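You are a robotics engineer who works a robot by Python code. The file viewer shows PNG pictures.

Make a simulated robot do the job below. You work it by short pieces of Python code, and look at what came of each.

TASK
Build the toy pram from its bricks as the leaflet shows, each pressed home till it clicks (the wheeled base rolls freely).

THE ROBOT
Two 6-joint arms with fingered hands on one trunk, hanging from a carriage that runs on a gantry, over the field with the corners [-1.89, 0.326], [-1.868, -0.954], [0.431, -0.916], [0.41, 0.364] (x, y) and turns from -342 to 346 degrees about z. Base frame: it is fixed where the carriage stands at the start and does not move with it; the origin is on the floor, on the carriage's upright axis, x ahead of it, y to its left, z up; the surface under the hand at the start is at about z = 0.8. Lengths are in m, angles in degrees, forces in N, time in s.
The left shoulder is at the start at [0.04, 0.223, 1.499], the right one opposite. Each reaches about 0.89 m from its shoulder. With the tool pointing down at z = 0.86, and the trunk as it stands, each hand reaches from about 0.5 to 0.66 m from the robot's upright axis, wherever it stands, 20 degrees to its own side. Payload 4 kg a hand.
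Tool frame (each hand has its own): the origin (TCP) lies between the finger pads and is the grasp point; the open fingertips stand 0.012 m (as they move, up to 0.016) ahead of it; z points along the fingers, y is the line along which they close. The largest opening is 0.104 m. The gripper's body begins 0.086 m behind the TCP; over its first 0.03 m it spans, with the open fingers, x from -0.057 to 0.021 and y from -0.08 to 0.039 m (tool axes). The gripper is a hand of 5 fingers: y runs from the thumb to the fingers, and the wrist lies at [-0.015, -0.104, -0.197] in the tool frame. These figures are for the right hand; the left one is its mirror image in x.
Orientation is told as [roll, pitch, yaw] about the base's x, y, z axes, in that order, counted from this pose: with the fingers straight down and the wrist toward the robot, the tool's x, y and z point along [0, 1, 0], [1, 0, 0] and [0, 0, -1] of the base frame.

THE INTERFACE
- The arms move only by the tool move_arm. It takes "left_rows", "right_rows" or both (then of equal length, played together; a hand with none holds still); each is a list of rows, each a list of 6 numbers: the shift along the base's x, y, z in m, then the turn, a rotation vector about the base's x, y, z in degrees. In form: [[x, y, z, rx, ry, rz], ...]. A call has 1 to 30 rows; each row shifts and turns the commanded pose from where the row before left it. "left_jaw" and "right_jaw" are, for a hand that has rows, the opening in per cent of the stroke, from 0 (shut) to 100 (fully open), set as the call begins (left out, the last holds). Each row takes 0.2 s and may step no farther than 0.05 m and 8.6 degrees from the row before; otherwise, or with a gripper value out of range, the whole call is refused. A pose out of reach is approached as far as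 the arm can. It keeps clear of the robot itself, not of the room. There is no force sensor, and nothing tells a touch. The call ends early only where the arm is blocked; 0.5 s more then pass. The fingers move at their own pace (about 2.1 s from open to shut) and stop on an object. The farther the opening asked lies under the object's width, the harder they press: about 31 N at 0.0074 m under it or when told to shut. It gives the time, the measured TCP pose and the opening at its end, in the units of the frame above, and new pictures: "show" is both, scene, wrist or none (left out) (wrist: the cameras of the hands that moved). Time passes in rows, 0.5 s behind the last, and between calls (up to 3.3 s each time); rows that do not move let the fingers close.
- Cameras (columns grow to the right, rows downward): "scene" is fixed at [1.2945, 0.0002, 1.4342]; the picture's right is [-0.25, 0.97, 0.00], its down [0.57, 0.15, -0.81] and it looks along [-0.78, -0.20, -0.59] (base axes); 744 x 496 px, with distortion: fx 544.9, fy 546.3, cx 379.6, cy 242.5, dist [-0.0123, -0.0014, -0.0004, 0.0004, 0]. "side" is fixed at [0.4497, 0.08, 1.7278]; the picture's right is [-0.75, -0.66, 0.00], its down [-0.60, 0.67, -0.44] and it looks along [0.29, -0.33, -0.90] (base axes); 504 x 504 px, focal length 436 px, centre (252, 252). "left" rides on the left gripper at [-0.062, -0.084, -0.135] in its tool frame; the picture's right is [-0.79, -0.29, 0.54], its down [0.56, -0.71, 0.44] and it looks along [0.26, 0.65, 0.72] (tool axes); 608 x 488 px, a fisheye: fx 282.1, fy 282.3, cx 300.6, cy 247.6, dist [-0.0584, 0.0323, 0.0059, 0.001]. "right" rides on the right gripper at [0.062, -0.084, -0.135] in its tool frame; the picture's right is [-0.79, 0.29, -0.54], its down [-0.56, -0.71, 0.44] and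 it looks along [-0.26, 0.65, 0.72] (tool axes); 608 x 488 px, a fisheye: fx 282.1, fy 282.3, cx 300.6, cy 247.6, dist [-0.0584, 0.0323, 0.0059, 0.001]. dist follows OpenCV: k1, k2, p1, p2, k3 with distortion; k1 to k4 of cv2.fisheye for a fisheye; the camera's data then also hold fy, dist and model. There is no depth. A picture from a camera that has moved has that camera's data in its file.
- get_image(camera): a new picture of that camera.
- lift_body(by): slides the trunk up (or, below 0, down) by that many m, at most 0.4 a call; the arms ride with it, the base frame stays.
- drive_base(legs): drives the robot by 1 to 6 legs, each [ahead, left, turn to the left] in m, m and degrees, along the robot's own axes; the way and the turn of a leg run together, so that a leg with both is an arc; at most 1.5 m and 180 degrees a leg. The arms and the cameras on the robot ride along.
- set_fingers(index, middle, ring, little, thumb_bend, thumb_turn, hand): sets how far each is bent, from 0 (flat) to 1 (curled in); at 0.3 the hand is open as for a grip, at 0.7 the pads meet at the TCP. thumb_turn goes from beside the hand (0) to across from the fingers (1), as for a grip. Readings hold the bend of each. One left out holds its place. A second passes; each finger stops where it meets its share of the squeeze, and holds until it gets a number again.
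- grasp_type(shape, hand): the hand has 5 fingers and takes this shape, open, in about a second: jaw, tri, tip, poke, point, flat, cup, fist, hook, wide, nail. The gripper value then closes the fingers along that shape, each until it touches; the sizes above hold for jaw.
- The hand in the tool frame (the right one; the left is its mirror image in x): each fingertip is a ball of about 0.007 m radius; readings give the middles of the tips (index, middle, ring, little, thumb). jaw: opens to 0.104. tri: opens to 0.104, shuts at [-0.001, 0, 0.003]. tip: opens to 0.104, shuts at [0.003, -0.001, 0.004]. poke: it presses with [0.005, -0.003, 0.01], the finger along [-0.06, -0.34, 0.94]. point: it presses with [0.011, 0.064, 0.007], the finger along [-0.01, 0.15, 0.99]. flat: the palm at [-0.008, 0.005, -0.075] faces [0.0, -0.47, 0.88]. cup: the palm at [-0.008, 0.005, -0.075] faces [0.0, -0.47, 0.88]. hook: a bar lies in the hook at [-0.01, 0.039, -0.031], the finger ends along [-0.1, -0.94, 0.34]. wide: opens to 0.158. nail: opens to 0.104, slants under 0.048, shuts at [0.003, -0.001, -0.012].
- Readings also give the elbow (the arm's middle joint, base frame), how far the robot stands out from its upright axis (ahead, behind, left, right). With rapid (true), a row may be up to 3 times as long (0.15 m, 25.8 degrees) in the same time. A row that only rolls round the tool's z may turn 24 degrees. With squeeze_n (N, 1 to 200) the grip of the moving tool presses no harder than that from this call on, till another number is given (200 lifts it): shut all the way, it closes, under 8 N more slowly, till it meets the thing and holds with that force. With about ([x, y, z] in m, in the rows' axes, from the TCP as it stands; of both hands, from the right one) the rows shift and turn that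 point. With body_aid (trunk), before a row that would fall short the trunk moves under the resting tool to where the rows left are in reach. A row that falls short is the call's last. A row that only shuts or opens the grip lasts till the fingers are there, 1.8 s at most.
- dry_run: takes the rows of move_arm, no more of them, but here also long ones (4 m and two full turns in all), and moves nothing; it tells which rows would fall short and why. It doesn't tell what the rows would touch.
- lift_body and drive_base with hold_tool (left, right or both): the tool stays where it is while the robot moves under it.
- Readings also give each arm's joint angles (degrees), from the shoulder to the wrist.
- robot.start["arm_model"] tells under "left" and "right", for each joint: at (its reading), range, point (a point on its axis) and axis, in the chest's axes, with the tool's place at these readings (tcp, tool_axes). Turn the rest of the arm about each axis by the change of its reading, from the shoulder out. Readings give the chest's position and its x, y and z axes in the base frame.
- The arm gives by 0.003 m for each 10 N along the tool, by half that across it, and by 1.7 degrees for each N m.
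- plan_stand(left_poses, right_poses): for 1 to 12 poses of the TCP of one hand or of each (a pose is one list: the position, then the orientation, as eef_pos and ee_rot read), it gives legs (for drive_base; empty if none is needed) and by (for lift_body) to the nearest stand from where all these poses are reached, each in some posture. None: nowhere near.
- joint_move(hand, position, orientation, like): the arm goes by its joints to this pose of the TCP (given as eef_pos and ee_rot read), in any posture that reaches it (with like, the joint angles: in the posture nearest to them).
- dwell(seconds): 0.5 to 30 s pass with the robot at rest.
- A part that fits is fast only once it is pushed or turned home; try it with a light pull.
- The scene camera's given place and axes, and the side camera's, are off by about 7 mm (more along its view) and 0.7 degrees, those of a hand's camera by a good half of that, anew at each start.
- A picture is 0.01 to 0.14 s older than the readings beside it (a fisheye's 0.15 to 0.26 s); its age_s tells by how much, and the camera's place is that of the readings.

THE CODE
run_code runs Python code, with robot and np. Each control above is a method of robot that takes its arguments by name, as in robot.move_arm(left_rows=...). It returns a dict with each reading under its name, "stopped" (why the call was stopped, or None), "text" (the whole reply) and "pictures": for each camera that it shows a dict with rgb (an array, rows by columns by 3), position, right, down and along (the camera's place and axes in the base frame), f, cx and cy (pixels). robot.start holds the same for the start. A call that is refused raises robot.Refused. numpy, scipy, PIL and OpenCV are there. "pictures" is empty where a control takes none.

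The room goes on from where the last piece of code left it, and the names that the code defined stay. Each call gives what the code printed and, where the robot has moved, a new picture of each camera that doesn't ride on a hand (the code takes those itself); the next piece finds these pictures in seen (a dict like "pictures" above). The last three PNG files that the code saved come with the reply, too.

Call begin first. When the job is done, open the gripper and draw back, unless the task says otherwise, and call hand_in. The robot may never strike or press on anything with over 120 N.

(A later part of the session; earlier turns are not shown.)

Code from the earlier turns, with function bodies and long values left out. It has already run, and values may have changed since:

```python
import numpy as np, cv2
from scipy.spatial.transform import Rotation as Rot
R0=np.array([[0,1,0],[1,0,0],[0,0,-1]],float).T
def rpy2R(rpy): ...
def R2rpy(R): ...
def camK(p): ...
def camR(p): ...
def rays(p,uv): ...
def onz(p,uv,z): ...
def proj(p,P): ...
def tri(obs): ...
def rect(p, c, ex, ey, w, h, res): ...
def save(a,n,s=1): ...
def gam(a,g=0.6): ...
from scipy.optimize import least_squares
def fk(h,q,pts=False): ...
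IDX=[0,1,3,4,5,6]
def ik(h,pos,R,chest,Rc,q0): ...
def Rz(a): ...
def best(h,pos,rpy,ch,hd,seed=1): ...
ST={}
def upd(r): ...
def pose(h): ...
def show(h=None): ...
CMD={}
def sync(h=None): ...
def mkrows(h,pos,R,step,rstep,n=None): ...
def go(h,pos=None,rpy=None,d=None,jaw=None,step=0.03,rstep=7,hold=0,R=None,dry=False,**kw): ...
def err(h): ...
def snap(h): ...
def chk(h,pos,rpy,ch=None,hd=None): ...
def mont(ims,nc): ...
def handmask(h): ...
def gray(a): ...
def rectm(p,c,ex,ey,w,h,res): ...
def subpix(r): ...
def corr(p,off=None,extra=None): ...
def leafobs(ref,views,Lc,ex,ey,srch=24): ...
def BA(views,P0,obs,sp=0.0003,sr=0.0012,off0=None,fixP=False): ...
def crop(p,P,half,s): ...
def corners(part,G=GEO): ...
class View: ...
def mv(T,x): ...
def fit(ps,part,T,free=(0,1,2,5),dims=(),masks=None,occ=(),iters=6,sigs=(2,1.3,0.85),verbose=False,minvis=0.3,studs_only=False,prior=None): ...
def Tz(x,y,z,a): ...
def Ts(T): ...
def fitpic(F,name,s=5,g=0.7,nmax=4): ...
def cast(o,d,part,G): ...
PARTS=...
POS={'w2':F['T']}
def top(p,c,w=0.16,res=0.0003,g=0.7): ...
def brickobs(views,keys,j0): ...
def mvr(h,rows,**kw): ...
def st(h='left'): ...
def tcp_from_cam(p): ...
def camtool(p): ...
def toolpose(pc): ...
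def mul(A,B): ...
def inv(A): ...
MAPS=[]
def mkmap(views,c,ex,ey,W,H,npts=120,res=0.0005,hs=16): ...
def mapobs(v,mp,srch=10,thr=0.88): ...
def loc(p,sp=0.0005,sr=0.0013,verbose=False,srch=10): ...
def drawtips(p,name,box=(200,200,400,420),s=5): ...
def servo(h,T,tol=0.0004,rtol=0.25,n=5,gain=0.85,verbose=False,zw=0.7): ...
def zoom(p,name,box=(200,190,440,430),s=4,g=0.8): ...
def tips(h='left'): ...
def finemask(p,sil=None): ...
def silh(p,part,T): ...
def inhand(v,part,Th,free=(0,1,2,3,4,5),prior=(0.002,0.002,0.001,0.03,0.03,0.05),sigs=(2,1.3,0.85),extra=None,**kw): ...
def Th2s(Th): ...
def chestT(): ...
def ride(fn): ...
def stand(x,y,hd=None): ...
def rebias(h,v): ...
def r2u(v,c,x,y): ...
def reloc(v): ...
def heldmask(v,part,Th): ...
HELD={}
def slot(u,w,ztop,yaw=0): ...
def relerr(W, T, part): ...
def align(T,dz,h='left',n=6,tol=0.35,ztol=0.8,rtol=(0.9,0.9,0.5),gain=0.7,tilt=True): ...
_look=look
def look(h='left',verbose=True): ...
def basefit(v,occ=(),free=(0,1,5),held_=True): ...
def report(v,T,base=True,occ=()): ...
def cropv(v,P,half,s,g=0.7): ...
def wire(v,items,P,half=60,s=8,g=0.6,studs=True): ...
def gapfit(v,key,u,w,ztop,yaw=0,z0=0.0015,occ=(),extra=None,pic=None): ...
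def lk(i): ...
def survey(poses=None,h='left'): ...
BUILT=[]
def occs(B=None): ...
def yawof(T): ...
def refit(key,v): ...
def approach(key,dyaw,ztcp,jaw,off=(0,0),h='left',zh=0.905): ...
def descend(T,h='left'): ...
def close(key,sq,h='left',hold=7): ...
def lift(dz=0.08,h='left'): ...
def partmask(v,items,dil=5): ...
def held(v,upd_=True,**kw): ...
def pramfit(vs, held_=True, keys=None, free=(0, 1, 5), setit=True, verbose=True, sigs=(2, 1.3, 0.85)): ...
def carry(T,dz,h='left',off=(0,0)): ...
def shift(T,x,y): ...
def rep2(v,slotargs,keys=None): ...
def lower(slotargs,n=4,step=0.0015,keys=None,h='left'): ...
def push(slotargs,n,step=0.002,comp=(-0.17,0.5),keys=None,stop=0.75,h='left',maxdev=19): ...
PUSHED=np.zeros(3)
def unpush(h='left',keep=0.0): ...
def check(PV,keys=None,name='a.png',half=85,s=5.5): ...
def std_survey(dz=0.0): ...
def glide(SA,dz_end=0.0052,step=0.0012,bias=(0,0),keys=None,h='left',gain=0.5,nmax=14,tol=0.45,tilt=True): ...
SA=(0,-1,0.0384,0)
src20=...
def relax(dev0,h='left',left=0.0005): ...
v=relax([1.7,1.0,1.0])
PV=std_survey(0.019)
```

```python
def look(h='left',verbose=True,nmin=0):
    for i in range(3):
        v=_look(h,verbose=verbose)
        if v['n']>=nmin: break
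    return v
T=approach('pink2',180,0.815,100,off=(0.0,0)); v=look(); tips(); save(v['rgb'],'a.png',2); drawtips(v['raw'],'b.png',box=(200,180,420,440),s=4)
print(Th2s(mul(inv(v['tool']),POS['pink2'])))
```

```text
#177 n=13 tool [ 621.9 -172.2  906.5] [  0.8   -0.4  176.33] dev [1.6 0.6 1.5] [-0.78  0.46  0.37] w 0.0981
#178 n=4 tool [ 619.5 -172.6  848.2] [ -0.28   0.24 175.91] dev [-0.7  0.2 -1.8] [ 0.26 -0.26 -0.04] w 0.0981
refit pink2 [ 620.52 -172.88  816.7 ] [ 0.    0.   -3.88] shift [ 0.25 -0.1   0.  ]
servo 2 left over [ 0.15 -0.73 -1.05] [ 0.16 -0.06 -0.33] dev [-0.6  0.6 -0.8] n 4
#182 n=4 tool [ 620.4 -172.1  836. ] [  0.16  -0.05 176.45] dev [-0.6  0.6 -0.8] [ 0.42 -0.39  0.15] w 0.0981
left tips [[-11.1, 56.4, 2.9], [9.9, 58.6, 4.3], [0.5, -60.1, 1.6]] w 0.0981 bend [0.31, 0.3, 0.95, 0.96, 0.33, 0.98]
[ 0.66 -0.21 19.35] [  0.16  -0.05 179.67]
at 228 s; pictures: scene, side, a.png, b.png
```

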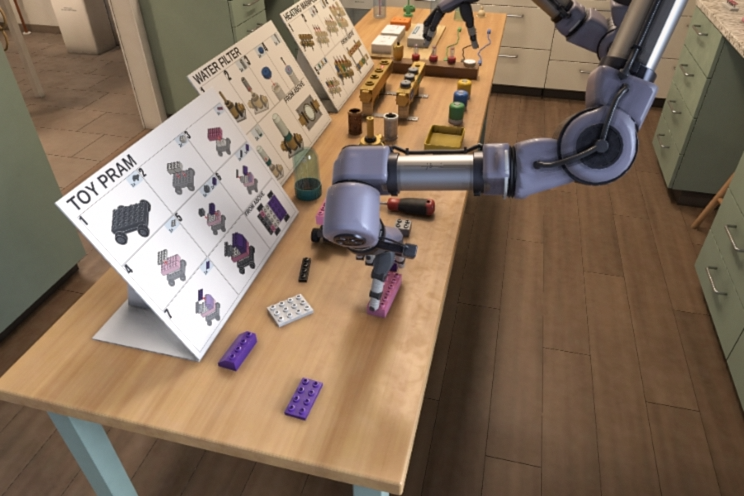

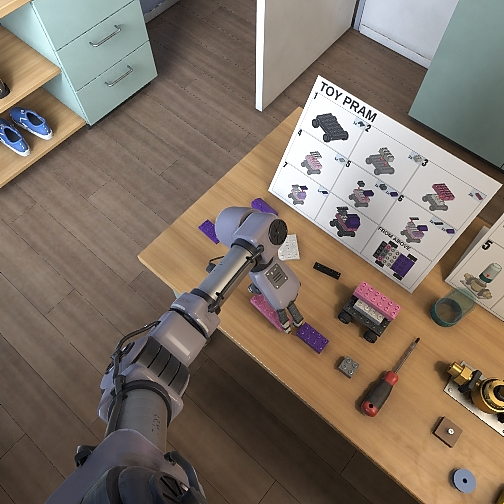

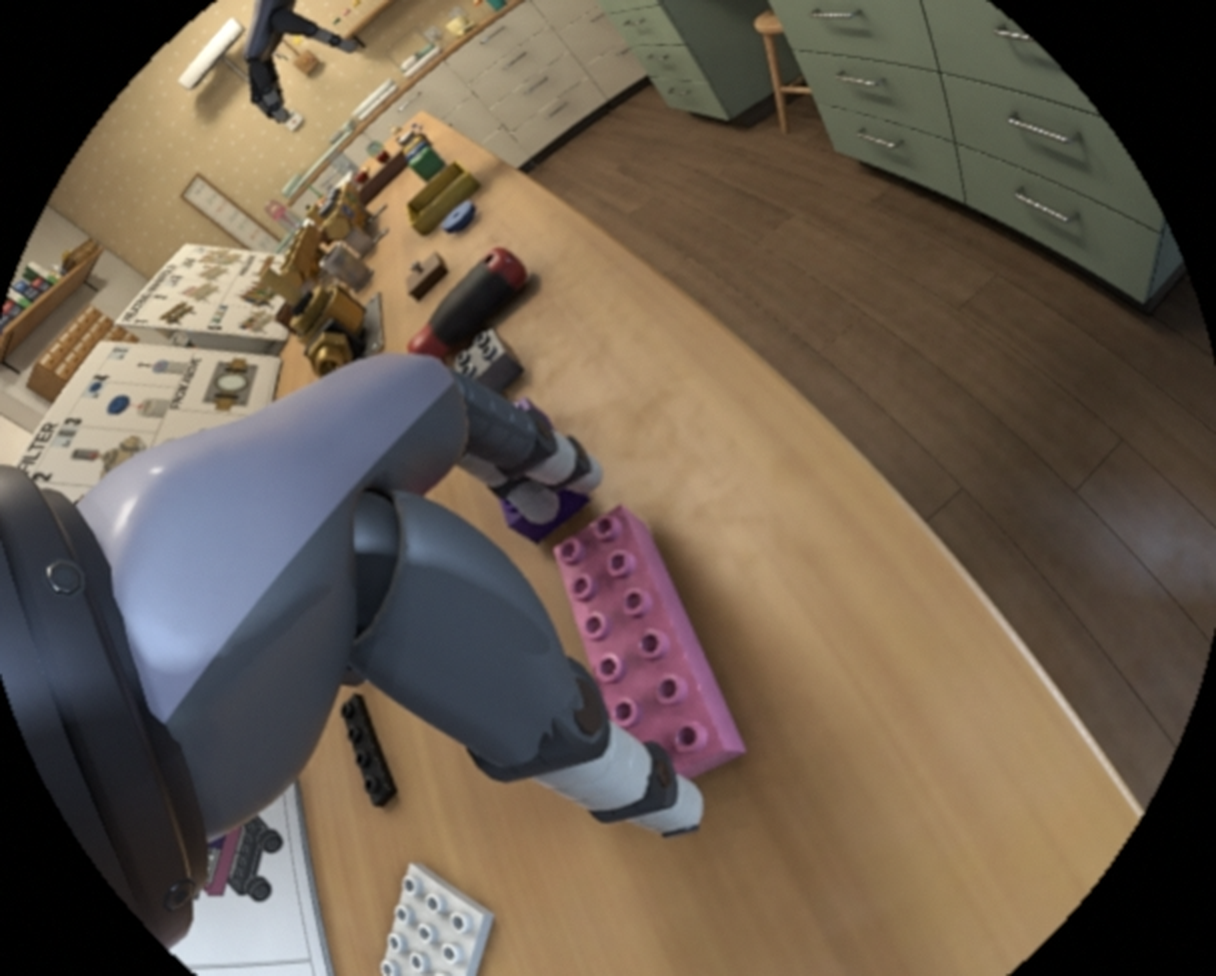

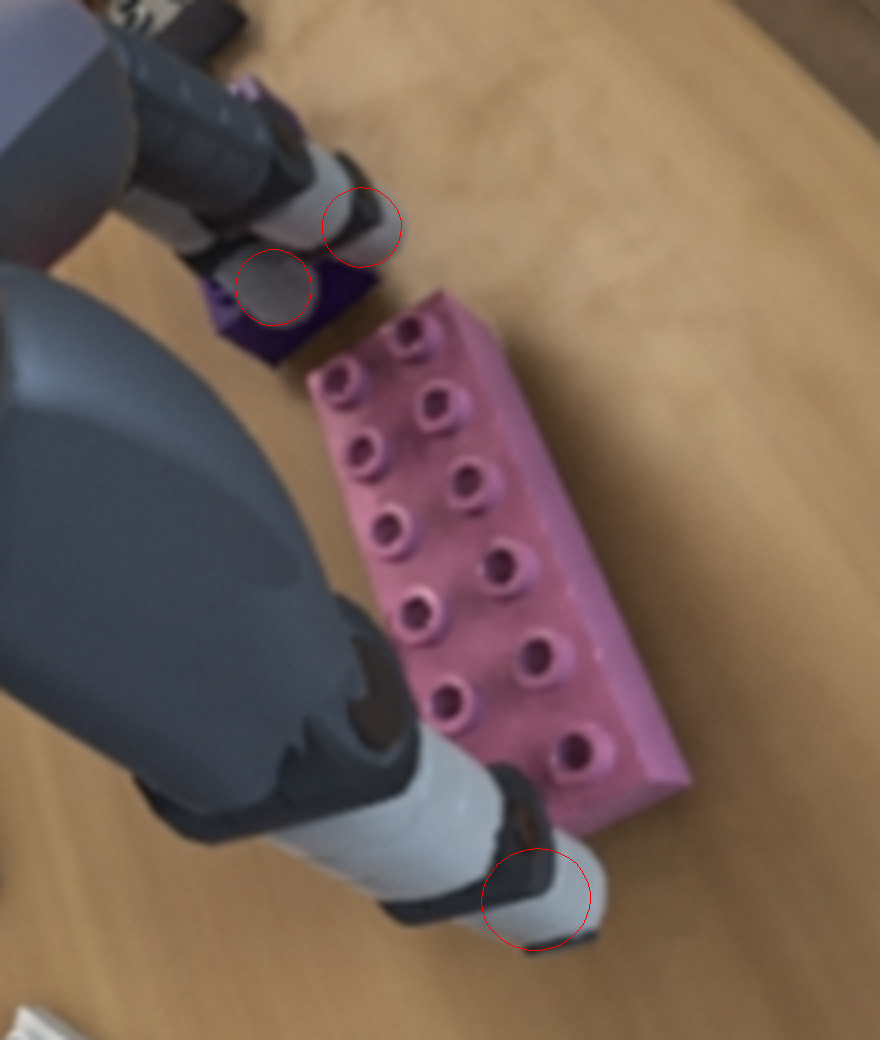

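```python
go('left',jaw=100,hold=4,squeeze_n=200); tips()
R=rpy2R([0,0,yawof(POS['pink2'])+180]); c=POS['pink2'][0]+R@np.array([0.0,0.001,0])
v=servo('left',(np.array([c[0],c[1],0.832]),R),tol=0.0007,rtol=0.6,n=2)
T=(np.array([c[0],c[1],0.8145]),R)
for i in range(3):
    go('left',d=[0,0,-0.0058],step=0.003,hold=1); v=look()
    F=fit([v],PARTS['pink2'],POS['pink2'],masks=[finemask(v['raw'],silh(v,PARTS['pink2'],POS['pink2']))],free=(0,1,2,5)); print('  in tool',Th2s(mul(inv(v['tool']),F['T'])))
a=zoom(v,None); tips()
v=close('pink2',25); b=zoom(v,None); v=lift(0.11); save(np.hstack([a,b]),'a.png'); fitpic(HELD['F'],'b.png')
```

```text
left tips [[-11.1, 56.4, 2.9], [9.9, 58.6, 4.3], [0.5, -60.1, 1.6]] w 0.0981 bend [0.31, 0.3, 0.95, 0.96, 0.33, 0.98]
servo 2 left over [ 0.07 -0.14 -0.15] [-0.19 -0.15  0.08] dev [ 0.1 -0.7  0.1] n 3
#186 n=0 tool [ 618.2 -171.8  824.4] [ -0.3   -0.13 175.93] dev [-1.2  0.2 -1.9] [ 0.37 -0.23 -0.16] w 0.0981
  in tool [ 0.9  -1.17 10.23] [  -0.3    -0.13 -179.82]
#187 n=2 tool [ 619.2 -173.3  818.3] [ -0.15  -0.17 175.87] dev [-0.1 -1.4 -2.1] [ 0.22 -0.18 -0.22] w 0.0981
  in tool [ 0.66 -1.38  3.49] [  -0.15   -0.17 -179.98]
#188 n=3 tool [ 619.3 -172.4  813.3] [ -0.22  -0.23 175.98] dev [ 0.  -0.5 -1.3] [ 0.29 -0.13 -0.11] w 0.0981
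  in tool [ 0.23 -0.61 -3.23] [ -0.22  -0.23 179.98]
left tips [[-11.1, 56.4, 2.9], [9.9, 58.6, 4.3], [0.5, -60.1, 1.6]] w 0.0981 bend [0.31, 0.3, 0.95, 0.96, 0.33, 0.98]
#189 n=3 tool [ 619.4 -172.2  813.4] [ -0.23  -0.11 175.95] dev [ 0.1 -0.2 -1.2] [ 0.29 -0.24 -0.14] w 0.0928
left tips [[-10.7, 54.7, 4.1], [10.1, 54.1, 3.8], [1.3, -52.0, 2.5]] w 0.0928 bend [0.34, 0.34, 1.0, 1.0, 0.34, 0.99]
before [ 0.61 -1.14 -3.28] [  -0.23   -0.11 -179.84]
after [ 1.05  2.74 -3.35] [ -0.48   0.43 178.77]
#190 n=3 tool [ 618.  -172.3  833.3] [ -0.2   -0.09 176.  ] dev [-1.3 -0.3 -1.3] [ 0.26 -0.26 -0.09] w 0.0927
lifted [ 0.76  2.59 -3.53] [ -0.01   0.36 179.17]
at 237 s; pictures: scene, side, a.png, b.png
```

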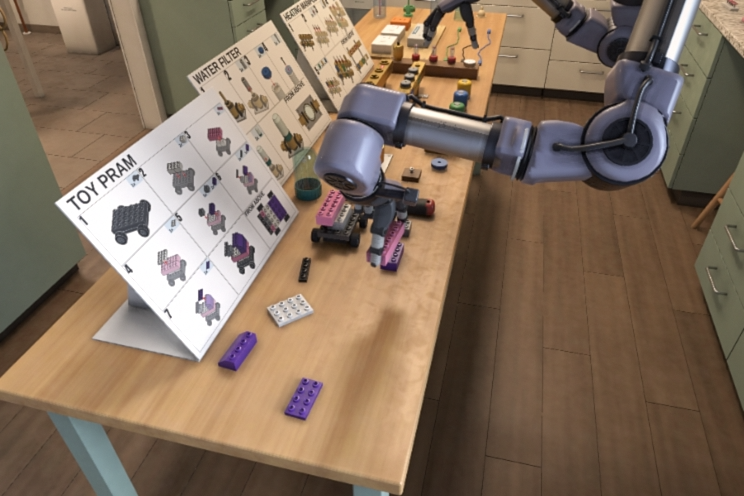

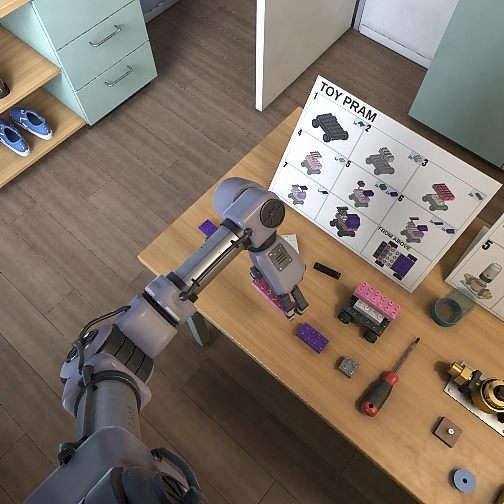

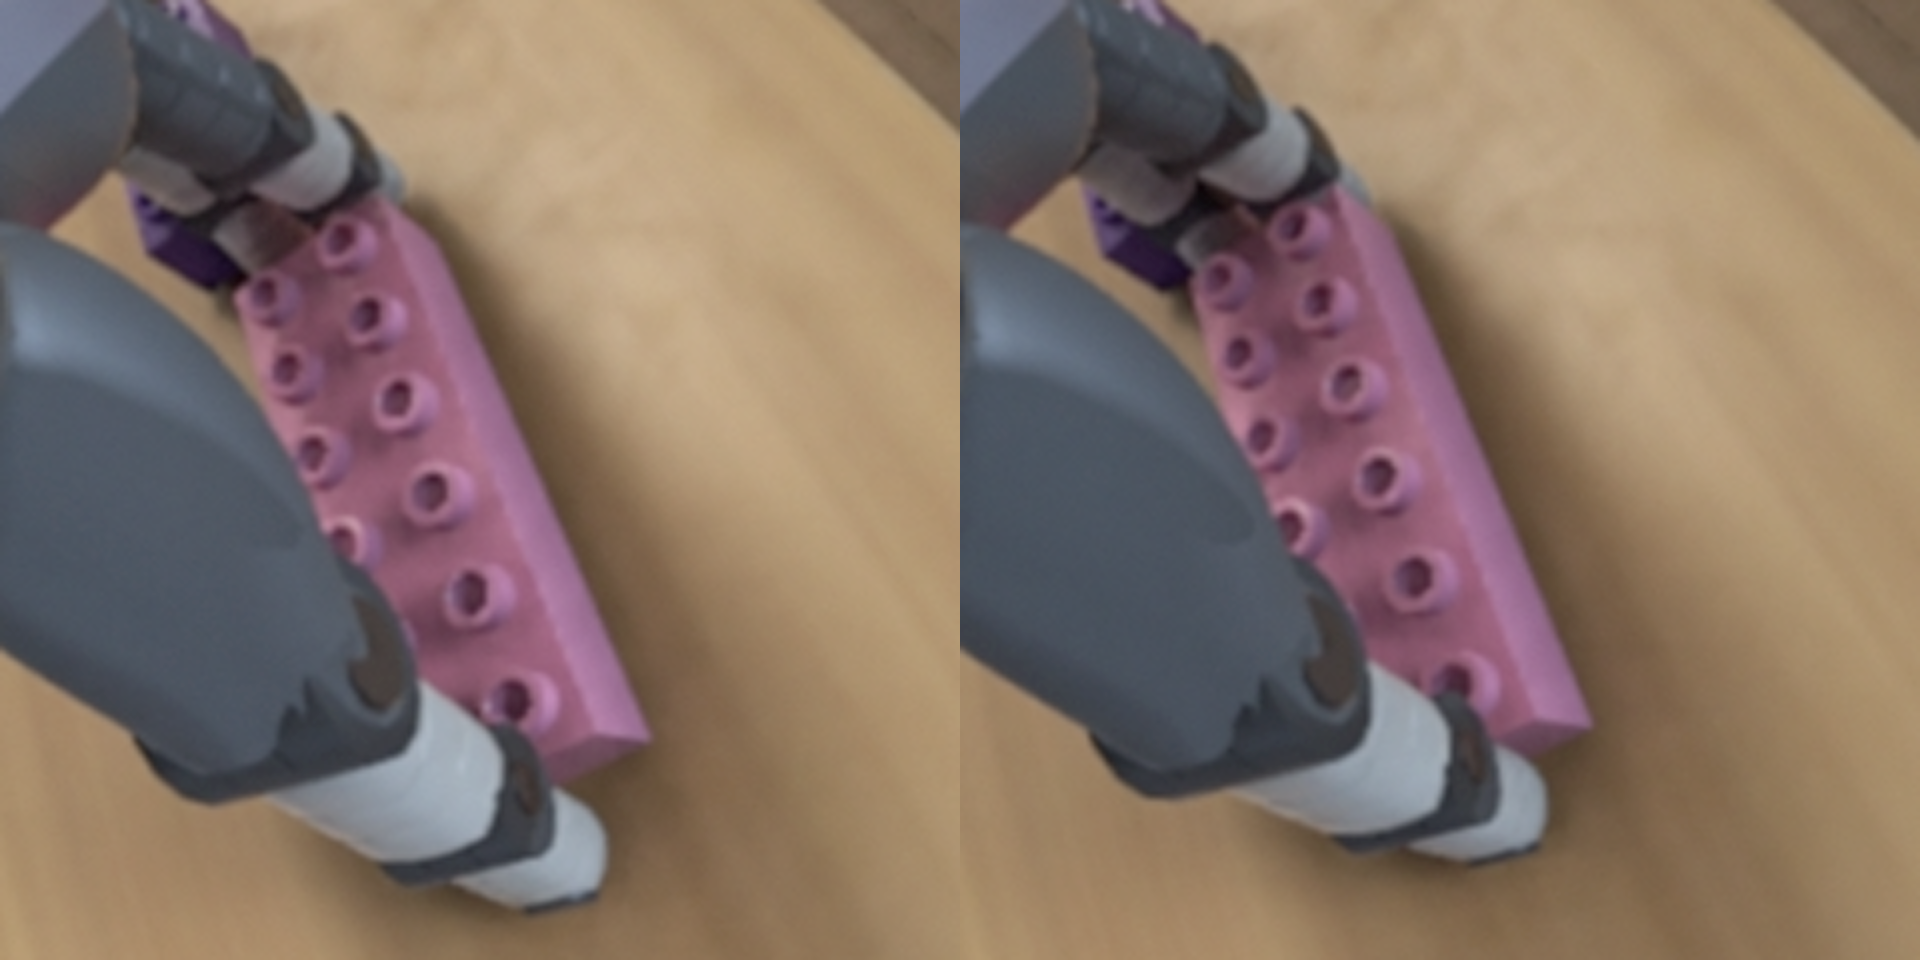

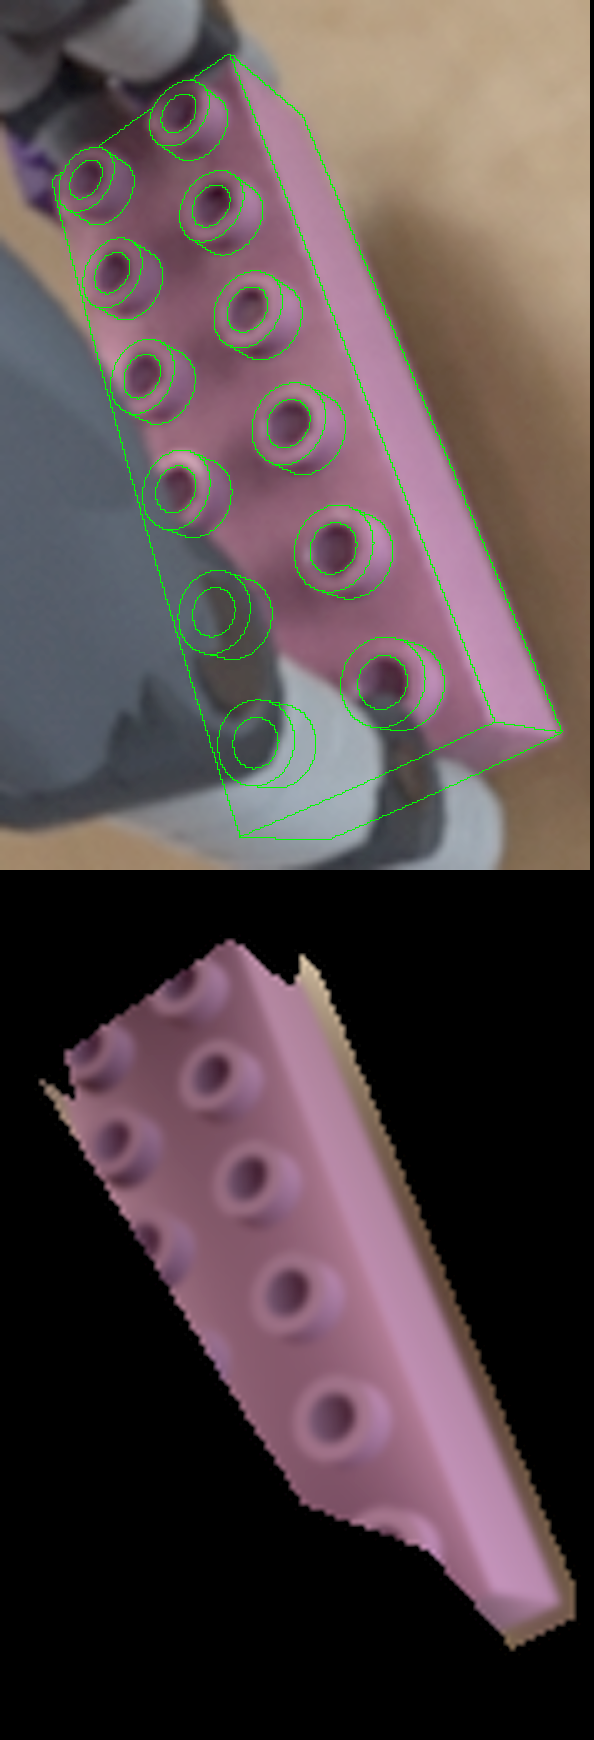

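```python
LV=[lk(i) for i in (43,44,45,46,74,75,110,111)]
for k in ('pbrick','grey','black','wplate'):
    F=fit(LV,PARTS[k],POS[k],masks=[heldmask(v,PARTS['w2'],(np.array([0,0,0.]),R0.T@Rz(90))) for v in LV],free=(0,1,2,5),minvis=0.8,sigs=(1.3,0.85))
    print(k,len(F['V']),Ts(F['T']),((F['T'][0]-POS[k][0])*1e3).round(2)); POS[k+'_lm']=F['T']
src21 = r'''
LM=['pbrick','grey']
_loc0=loc
def loc(p,sp=0.0005,sr=0.0013,verbose=False,srch=10):
    v=corr(p); P=[];U=[];Wt=[]
    for mp in MAPS:
        a,b=mapobs(v,mp,srch); P+=a; U+=b; Wt+=[1/0.15]*len(a)
    n=len(P)
    if n<25:
        m=finemask(p)
        for k in LM:
            T=POS[k+'_lm']
            uv=proj(v,corners(PARTS[k])@T[1].T+T[0])
            if uv.min()<0 or uv[:,0].max()>607 or uv[:,1].max()>487: continue
            V=View(v,PARTS[k],T,m)
            if not V.ok or V.vis<0.85: continue
            F=fit([v],PARTS[k],T,masks=[m],free=(0,1),sigs=(1.3,0.85),iters=4)
            if np.linalg.norm(F['T'][0]-T[0])>0.003: continue
            P.append(T[0]); U.append(proj(v,F['T'][0])[0]); Wt.append(1/0.12); n+=100
    v['n']=n; v['e']=np.zeros(6); v['rms']=0
    if n<3: return v
    P=np.array(P);U=np.array(U);Wt=np.array(Wt)[:,None]
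    f=lambda x:np.r_[((proj(corr(p,extra=x*1e-3),P)-U)*Wt).ravel(),x[:3]*1e-3/sp,x[3:]*1e-3/sr]
    s=least_squares(f,np.zeros(6),loss='soft_l1',f_scale=2)
    v=corr(p,extra=s.x*1e-3); v['n']=n; v['e']=s.x; v['rms']=np.sqrt(np.mean(s.fun[:-6]**2))*0.15
    if verbose: print('loc',n,s.x.round(2),round(v['rms'],3))
    return v
'''
open('lib21.py','w').write(src21); exec(src21)
SA=(0,1,0.0384,0); TG=slot(*SA)
v1=carry(TG,0.05,off=(0.0,-0.04)); pramfit([v1],setit=False); a=v1['rgb']
v2=carry(TG,0.032,off=(0,0.003)); pramfit([v2],setit=False); held(v2); print(Th2s(HELD['Th']))
save(np.hstack([a,v2['rgb']]),'a.png',1.6)
```

```text
pbrick 8 [ 515.08 -185.4   816.16] [0.   0.   0.73] [-0.08  0.31 -0.54]
grey 8 [ 420.88 -186.64  815.61] [0.   0.   2.86] [-0.59  0.61 -1.09]
black 2 [ 588.31 -334.19  804.01] [ 0.    0.   13.87] [ 0.31 -0.39  0.11]
wplate 3 [ 694.2  -319.01  804.31] [  0.     0.   -42.48] [0.03 0.6  0.41]
#191 n=222 tool [ 462.3 -330.4  912.5] [  -0.6     0.79 -176.88] dev [-0.1  0.2 -2.4] [ 0.62 -0.4  -0.17] w 0.0924
    base [-0.05  0.1   0.  ] -0.19 sd [0.12 0.12] 0.2
    w2 [0.13 0.09 0.  ] -0.09 sd [0.16 0.22] 0.75
    w1 [0.33 0.08 0.  ] 0.27 sd [0.14 0.19] 0.56
    pink1 [ 0.11 -0.46  0.  ] 0.08 sd [0.12 0.13] 0.21
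  pram [ 458.87 -307.54  830.  ] [0.   0.   2.44] moved [ 0.12 -0.09] -0.04
#192 n=28 tool [ 462.  -287.6  898.9] [   0.11    0.39 -176.83] dev [ 1.5 -0.1  2. ] [-0.11 -0.04 -0.13] w 0.0924
    base [ 0.04 -0.52  0.  ] 0.4 sd [0.24 0.23] 0.37
  pram [ 458.81 -307.98  830.  ] [0.   0.   2.88] moved [ 0.04 -0.52] 0.4
[ 1.23  2.17 -3.26] [  1.1    0.36 179.03]
at 241 s; pictures: scene, side, a.png
```

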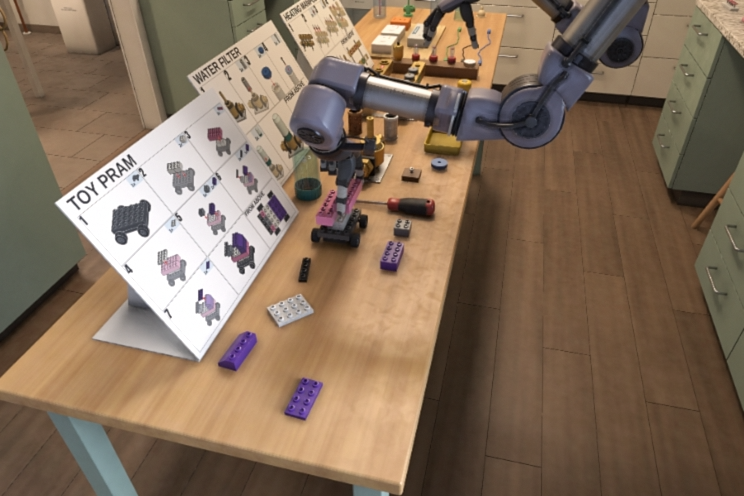

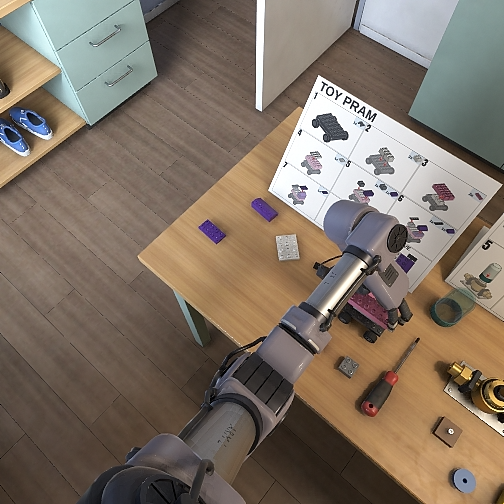

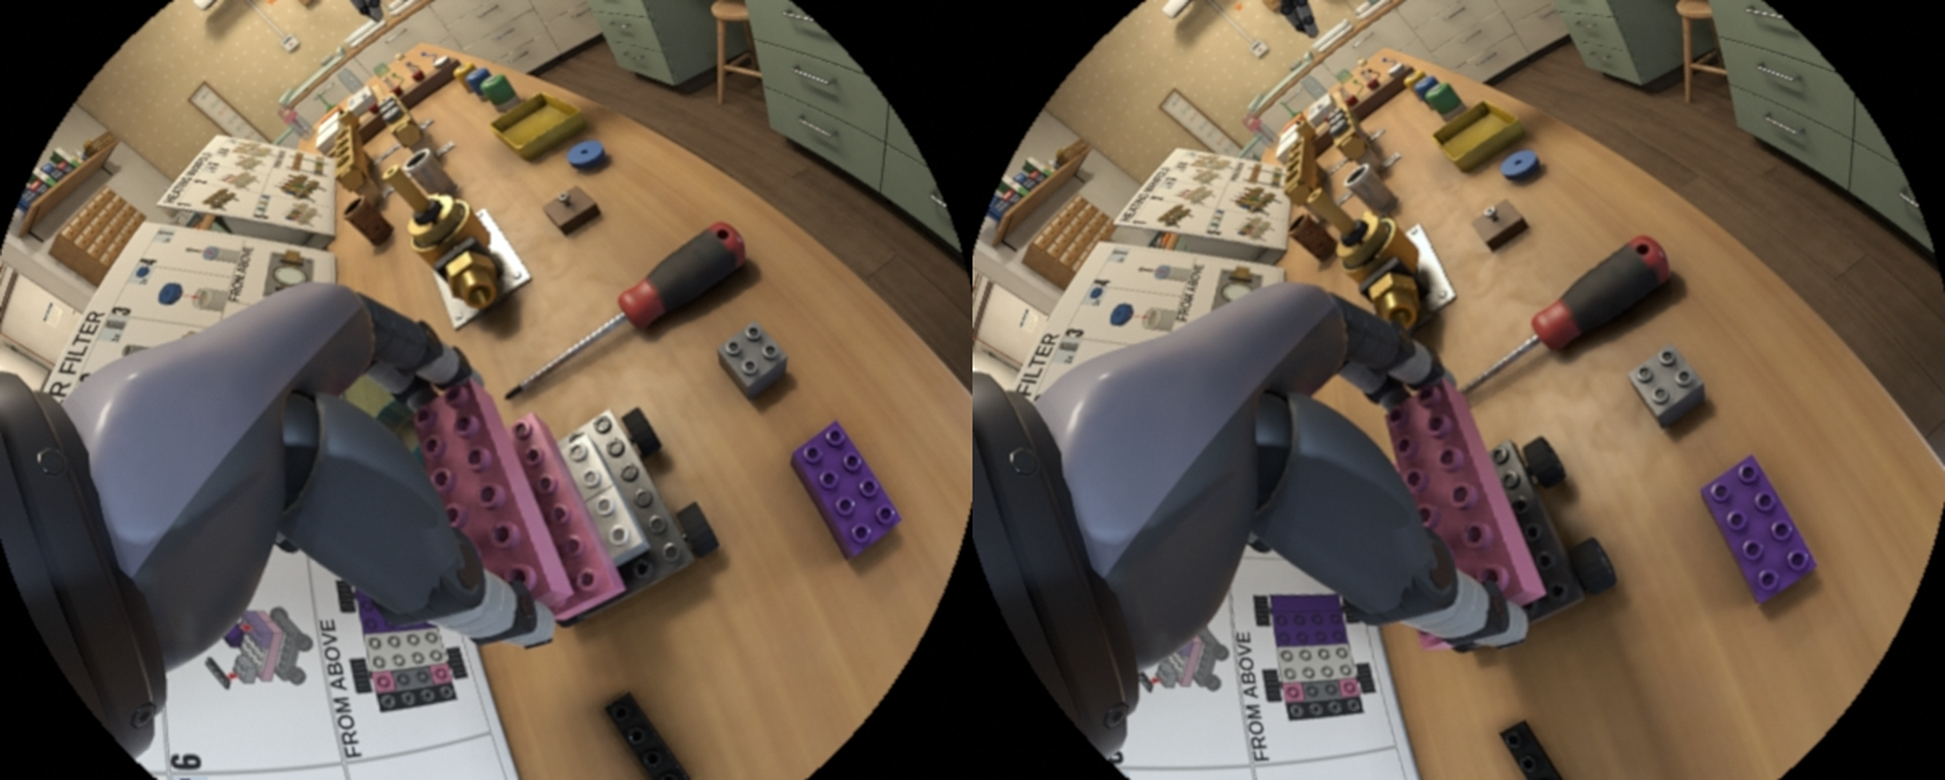

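```python
exec(src21.replace('n<25','n<45').replace('_loc0=loc',''))
src22 = r'''
def rep2(v,slotargs,keys=None):
    W=held(v); B0=POS['base']
    try: Bm=pramfit([v],keys=keys or None,setit=False,verbose=False,sigs=(1.3,0.85))
    except Exception: Bm=B0
    B=B0 if keys==[] else Bm
    T=mul(B,mul(inv(B0),slot(*slotargs))); d,r=relerr(W,T,HELD['part'])
    ray=W[0]-np.array(v['position']); ray=B[1].T@ray/-ray[2]
    t=(d[:2]@ray[:2])/(ray[:2]@ray[:2]); zl=d[2]+t
    print(f"#{v['id']} n{v['n']} rel",d.round(2),'zlock',round(zl,2),r.round(1),'dev',v['dev'].round(1),'inhand',Th2s(HELD['Th']),'pram',((Bm[0]-B0[0])*1e3)[:2].round(1),round(yawof(Bm)-yawof(B0),2))
    return d,r,zl,B
'''
open('lib22.py','w').write(src22); exec(src22)
v=align(shift(TG,0,0.0028),0.026,n=2,tol=0.8)
v=glide(SA,dz_end=0.011,step=0.004,bias=(0,2.2),keys=[],tol=0.8)
v=glide(SA,dz_end=0.0052,step=0.0009,bias=(0,0.45),keys=[],gain=0.4); zoom(v,'a.png')
```

```text
#193 n=228 err [ 2.1   0.51 33.53] [ 0.92 -0.03 -0.29] dev [ 0.2  0.7 -0. ] [-0.16  0.   -0.03] inhand [ 1.31  2.18 -3.06] [  1.18   0.36 179.04]
  #194 n=228 err [ 0.08  1.19 25.6 ] [ 0.56 -0.05  0.34] dev [ 0.1  1.7 -0.7] [0.01 0.37 0.35] inhand [ 1.2   2.1  -3.29] [  1.19  -0.02 179.12]
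  #195 n=228 err [-0.42  0.44 25.55] [-0.07 -0.26  0.36] dev [-0.5  1.8 -1.1] [-0.21  0.3   0.49] inhand [ 1.19  2.07 -3.35] [  1.11  -0.18 179.18]
#196 n228 rel [-0.43  3.25 25.58] zlock 23.41 [-0.1 -0.2  0.3] dev [-0.4  1.8 -1.1] inhand [ 1.18  2.07 -3.37] [  1.11  -0.14 179.17] pram [0.7 0.2] 0.55
#197 n227 rel [-0.25  1.16 22.45] zlock 21.77 [-0.3 -0.2  0.3] dev [-0.4  0.3 -0.2] inhand [ 1.18  2.08 -3.39] [  1.05  -0.04 179.14] pram [0.8 0.2] 0.62
#198 n226 rel [-0.99  1.88 18.69] zlock 18.13 [-0.2 -0.1  0.5] dev [-1.9  0.3 -0.2] inhand [ 1.01  1.45 -3.59] [  1.1   -0.02 179.29] pram [1. 0.] 0.84
#199 n226 rel [-0.04  2.67 16.57] zlock 14.49 [-0.2  0.   0. ] dev [-1.3  0.9  1.8] inhand [ 1.04  1.53 -3.47] [  1.12   0.11 179.21] pram [1.8 0.2] 1.11
#200 n224 rel [-0.38  2.8   9.65] zlock 7.8 [-0.3  0.  -0.1] dev [-1.6  1.4 -0.9] inhand [ 1.1   1.63 -3.33] [  0.94   0.17 179.19] pram [0.1 0.3] -0.09
#201 n224 rel [-0.38  2.8   9.64] zlock 7.79 [-0.3  0.  -0.1] dev [-1.6  1.4 -0.9] inhand [ 1.1   1.64 -3.33] [  0.96   0.17 179.18] pram [0.2 0.3] -0.09
#202 n224 rel [-0.16  1.39 10.06] zlock 9.12 [-0.3  0.1 -0.1] dev [-1.6  0.9  0.3] inhand [ 1.06  1.57 -3.43] [  1.03   0.12 179.19] pram [0.4 0.2] 0.33
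#203 n224 rel [-0.36  1.19  8.89] zlock 8.28 [-0.   0.1 -0.2] dev [-1.8  1.   0.1] inhand [ 1.12  1.6  -3.28] [  1.18   0.26 179.16] pram [0.5 0.4] -0.17
#204 n224 rel [-0.63  0.38  8.4 ] zlock 8.7 [-0.2 -0.  -0.1] dev [-2.3  0.4  0.3] inhand [ 1.04  1.5  -3.51] [  1.1    0.06 179.24] pram [0.4 0.4] -0.13
#205 n224 rel [0.18 0.53 7.48] zlock 6.89 [-0.2 -0.  -0. ] dev [-1.9  0.5  0.1] inhand [ 0.97  1.38 -3.7 ] [  1.14   0.08 179.24] pram [-0.6  0.8] -1.18
#206 n224 rel [0.07 0.37 6.96] zlock 6.6 [-0.2 -0.1 -0. ] dev [-1.9  0.4  0.6] inhand [ 0.99  1.4  -3.65] [  1.12  -0.03 179.28] pram [0.1 0.6] -0.49
#207 n223 rel [0.07 0.41 5.89] zlock 5.5 [-0.2 -0.2  0. ] dev [-1.9  0.4  0.3] inhand [ 0.98  1.4  -3.69] [  1.07  -0.12 179.32] pram [0.  0.6] -0.75
#208 n223 rel [0.01 0.44 4.77] zlock 4.42 [-0.3 -0.1  0. ] dev [-2.   0.4 -0.1] inhand [ 0.96  1.37 -3.75] [  1.02  -0.01 179.29] pram [0.4 0.7] -0.49
at 248 s; pictures: scene, side, a.png
```

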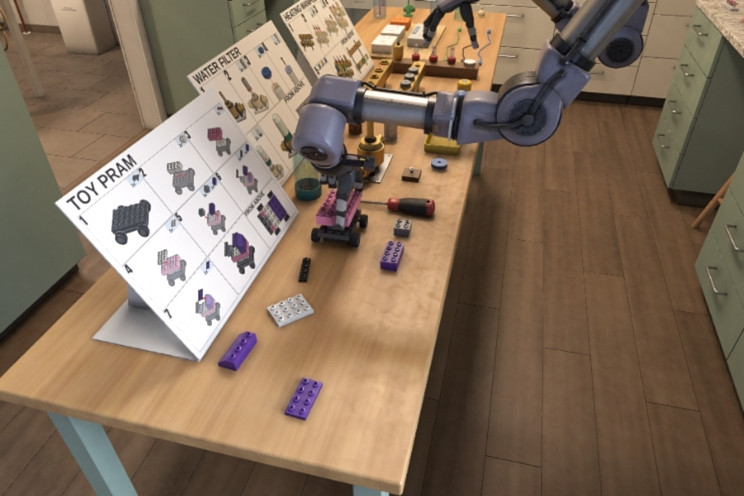

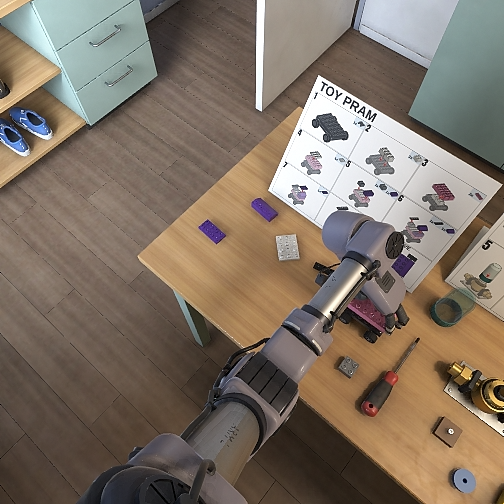

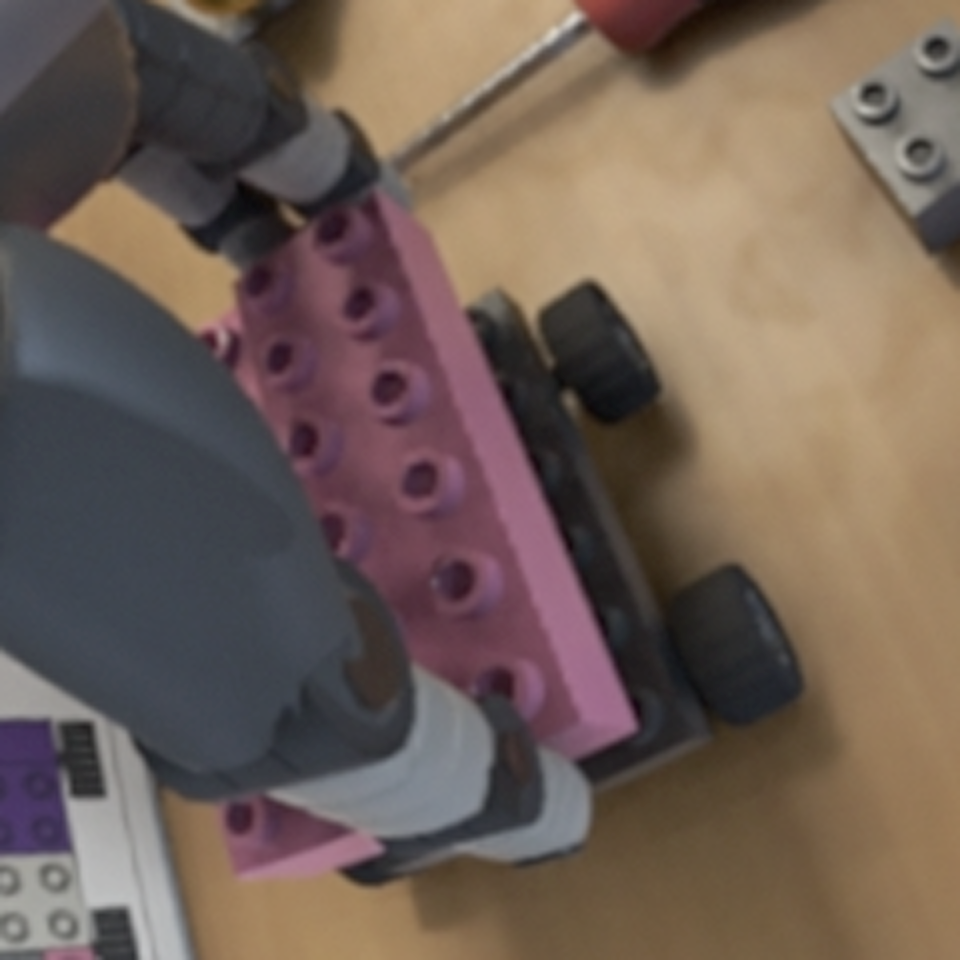

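```python
def jac(h,q):
    Rc=chestT()[1]; T0,R0_=fk(h,q); J=[]
    for i in IDX:
        q2=np.array(q,float); q2[i]+=0.01; T,R=fk(h,q2); J.append(np.r_[Rc@(T-T0),Rc@Rot.from_matrix(R@R0_.T).as_rotvec()]/np.radians(0.01))
    return np.array(J).T
qa=chk('left',[0.446,-0.307,0.866],[0,0,-88.4])[0]
J=jac('left',qa)
from scipy.optimize import nnls
A=J*J[2]; y=np.array([0.12e-3,-0.55e-3,1e-3,np.radians(-0.075),np.radians(0.014),0]); Wg=np.array([1,1,1,.3,.3,.3])
c0_=np.array([1,1,1,2,2,2.])*1e-3/ (A[2]@np.array([1,1,1,2,2,2.]))
cj=least_squares(lambda c:np.r_[(A@(c*c0_)-y)*Wg/2e-5,(c-1)/0.7],np.ones(6),bounds=(0,20)).x*c0_
print(cj/c0_,A@cj*1e3, A@c0_*1e3)
def give(h='left'):
    J=jac(h,ST[h+'_joint angles']); d=(J*J[2])@cj; return d[:3]/d[2],d[2]*1e3
print(give())
src23 = r'''
def press(SA,n,keys=None,step=0.0015,k=0.85,stop=0.7,maxtilt=4,h='left',extra=(0,0)):
    g=give(h)[0]
    for i in range(n):
        dd=-step*np.array([k*g[0]-extra[0],k*g[1]-extra[1],1]); go(h,d=dd,hold=1); PUSHED[:]+=dd
        v=look(h,verbose=False); d,r,zl,B=rep2(v,SA,keys)
        if zl<stop or np.abs(r[:2]).max()>maxtilt: break
    return v
'''
open('lib23.py','w').write(src23); exec(src23)
v=lower(SA,1,keys=[],step=0.001); PUSHED[:]=0
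v=press(SA,8,keys=[],stop=0.0); zoom(v,'a.png')
```

```text
[0.45365629 0.82203628 1.5288076  0.18483437 0.         0.58614919] [ 0.07342583 -0.58595884  0.84369643 -1.93808577  0.04507597  0.2422764 ] [ 0.07077571 -0.916631    1.         -2.55100161 -0.13002459  0.16419328]
(array([-0.06906986, -0.9560695 ,  1.        ]), np.float64(0.5498281108950221))
#209 n223 rel [-0.22  0.42  3.39] zlock 3.26 [-0.2  0.1 -0.1] dev [-2.   0.5 -0.2] inhand [ 1.05  1.49 -3.42] [  1.14   0.23 179.22] pram [-0.3  1. ] -0.89
#210 n223 rel [-0.28  0.22  2.6 ] zlock 2.69 [-1.2 -0.3 -0.1] dev [-2.2 -0.5  0.6] inhand [ 1.17  1.61 -3.3 ] [  0.09  -0.2  179.25] pram [-0.5  0.6] -0.44
#211 n224 rel [-0.19  0.15  2.11] zlock 2.17 [-3.2  0.1 -0.1] dev [-2.  -1.4  1.3] inhand [ 0.9   1.65 -3.61] [ -1.74   0.12 179.25] pram [-0.3  0.4] -0.39
#212 n224 rel [-0.06  0.37  1.88] zlock 1.65 [-3.2  0.  -0.1] dev [-2.1 -2.4  2.6] inhand [ 0.93  1.59 -3.58] [ -1.49   0.03 179.26] pram [0.2 0.9] -0.4
#213 n224 rel [0.28 0.3  1.74] zlock 1.23 [-4.2 -0.3 -0.1] dev [-2.  -3.3  3.8] inhand [ 0.98  1.55 -3.73] [ -2.53  -0.26 179.22] pram [0.4 0.7] -0.58
at 251 s; pictures: scene, side, a.png
```

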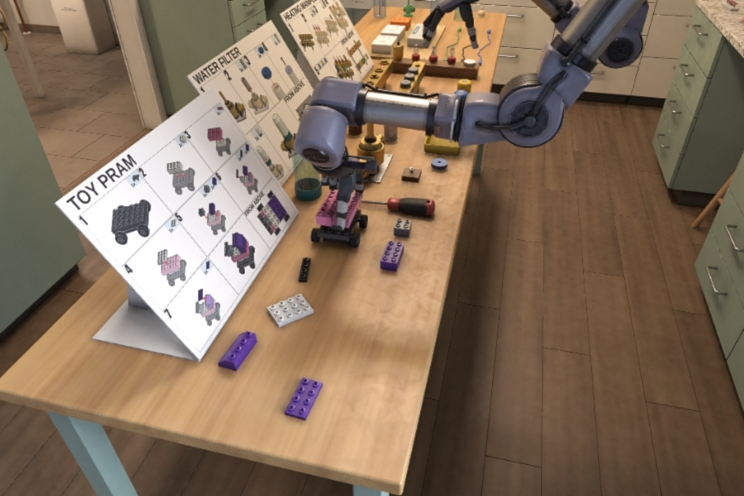

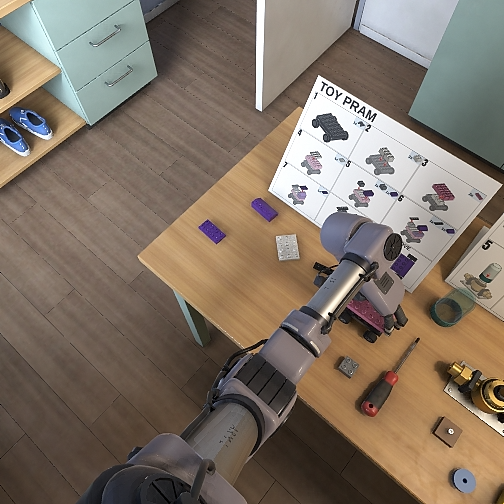

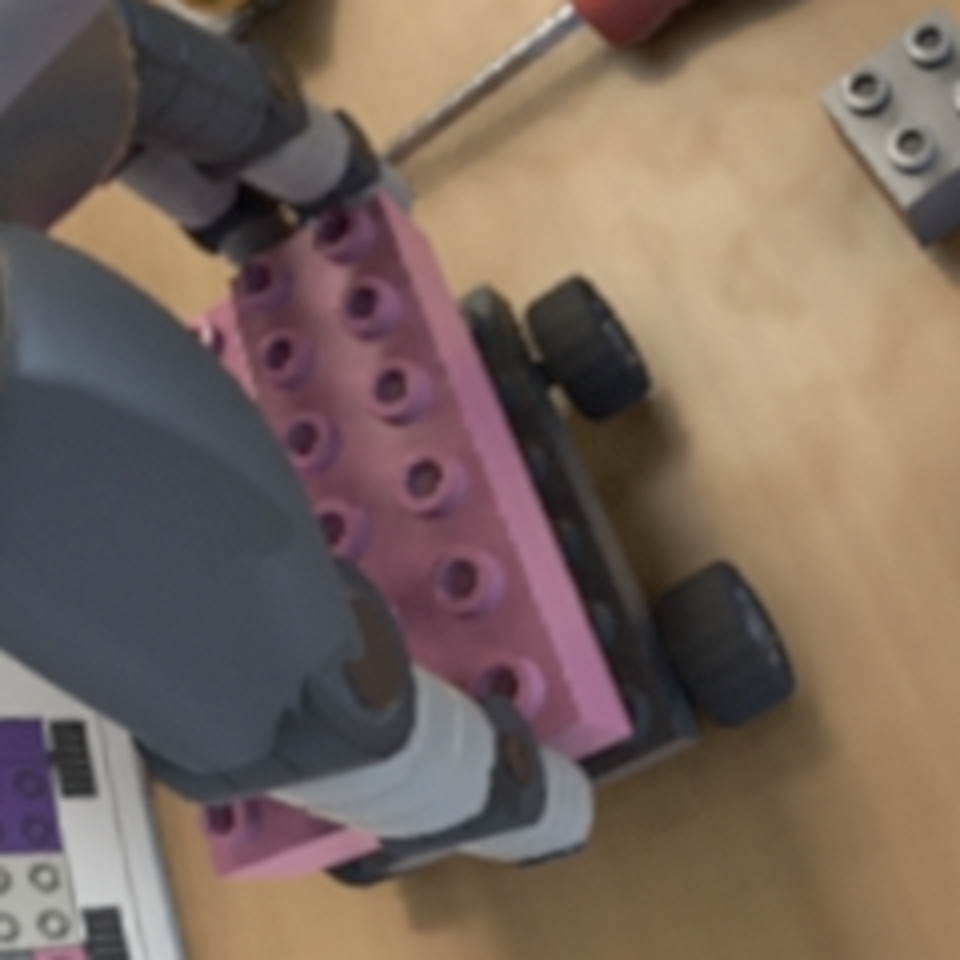

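```python
def turn(rv,about=None,d=(0,0,0),h='left',hold=1):
    dR=Rot.from_rotvec(rv,degrees=True).as_matrix(); p=CMD[h][0]; arm=np.zeros(3) if about is None else p-about
    go(h,p+(dR@arm-arm)+np.array(d),R=dR@CMD[h][1],hold=hold,step=0.004,rstep=2)
ax=POS['base'][1][:,0]
turn(ax*2.0,d=[0,-0.002,0]); v=look(verbose=False); rep2(v,SA,[])
turn(ax*1.5,d=[0,-0.001,0]); v=look(verbose=False); rep2(v,SA,[])
v=press(SA,4,keys=[],stop=0.0,k=0.45); zoom(v,'a.png')
```

```text
#214 n223 rel [0.44 0.07 1.1 ] zlock 0.59 [-3.4 -0.3 -0.1] dev [-1.6 -1.6  3.2] inhand [ 0.98  1.68 -3.77] [ -3.77  -0.02 179.3 ] pram [-0.4  0.8] 0.13
#215 n223 rel [0.88 0.13 1.07] zlock 0.02 [-1.6 -0.3 -0.1] dev [-1.4 -1.1  2.7] inhand [ 0.9   1.44 -4.27] [ -3.64  -0.15 179.37] pram [-0.4  0.6] 0.03
#216 n223 rel [0.56 0.25 0.22] zlock -0.58 [-1.6 -0.5 -0. ] dev [-2.1 -1.9  2.9] inhand [ 0.71  1.2  -4.71] [ -3.72  -0.3  179.4 ] pram [0.4 0. ] 0.08
at 254 s; pictures: scene, side, a.png
```

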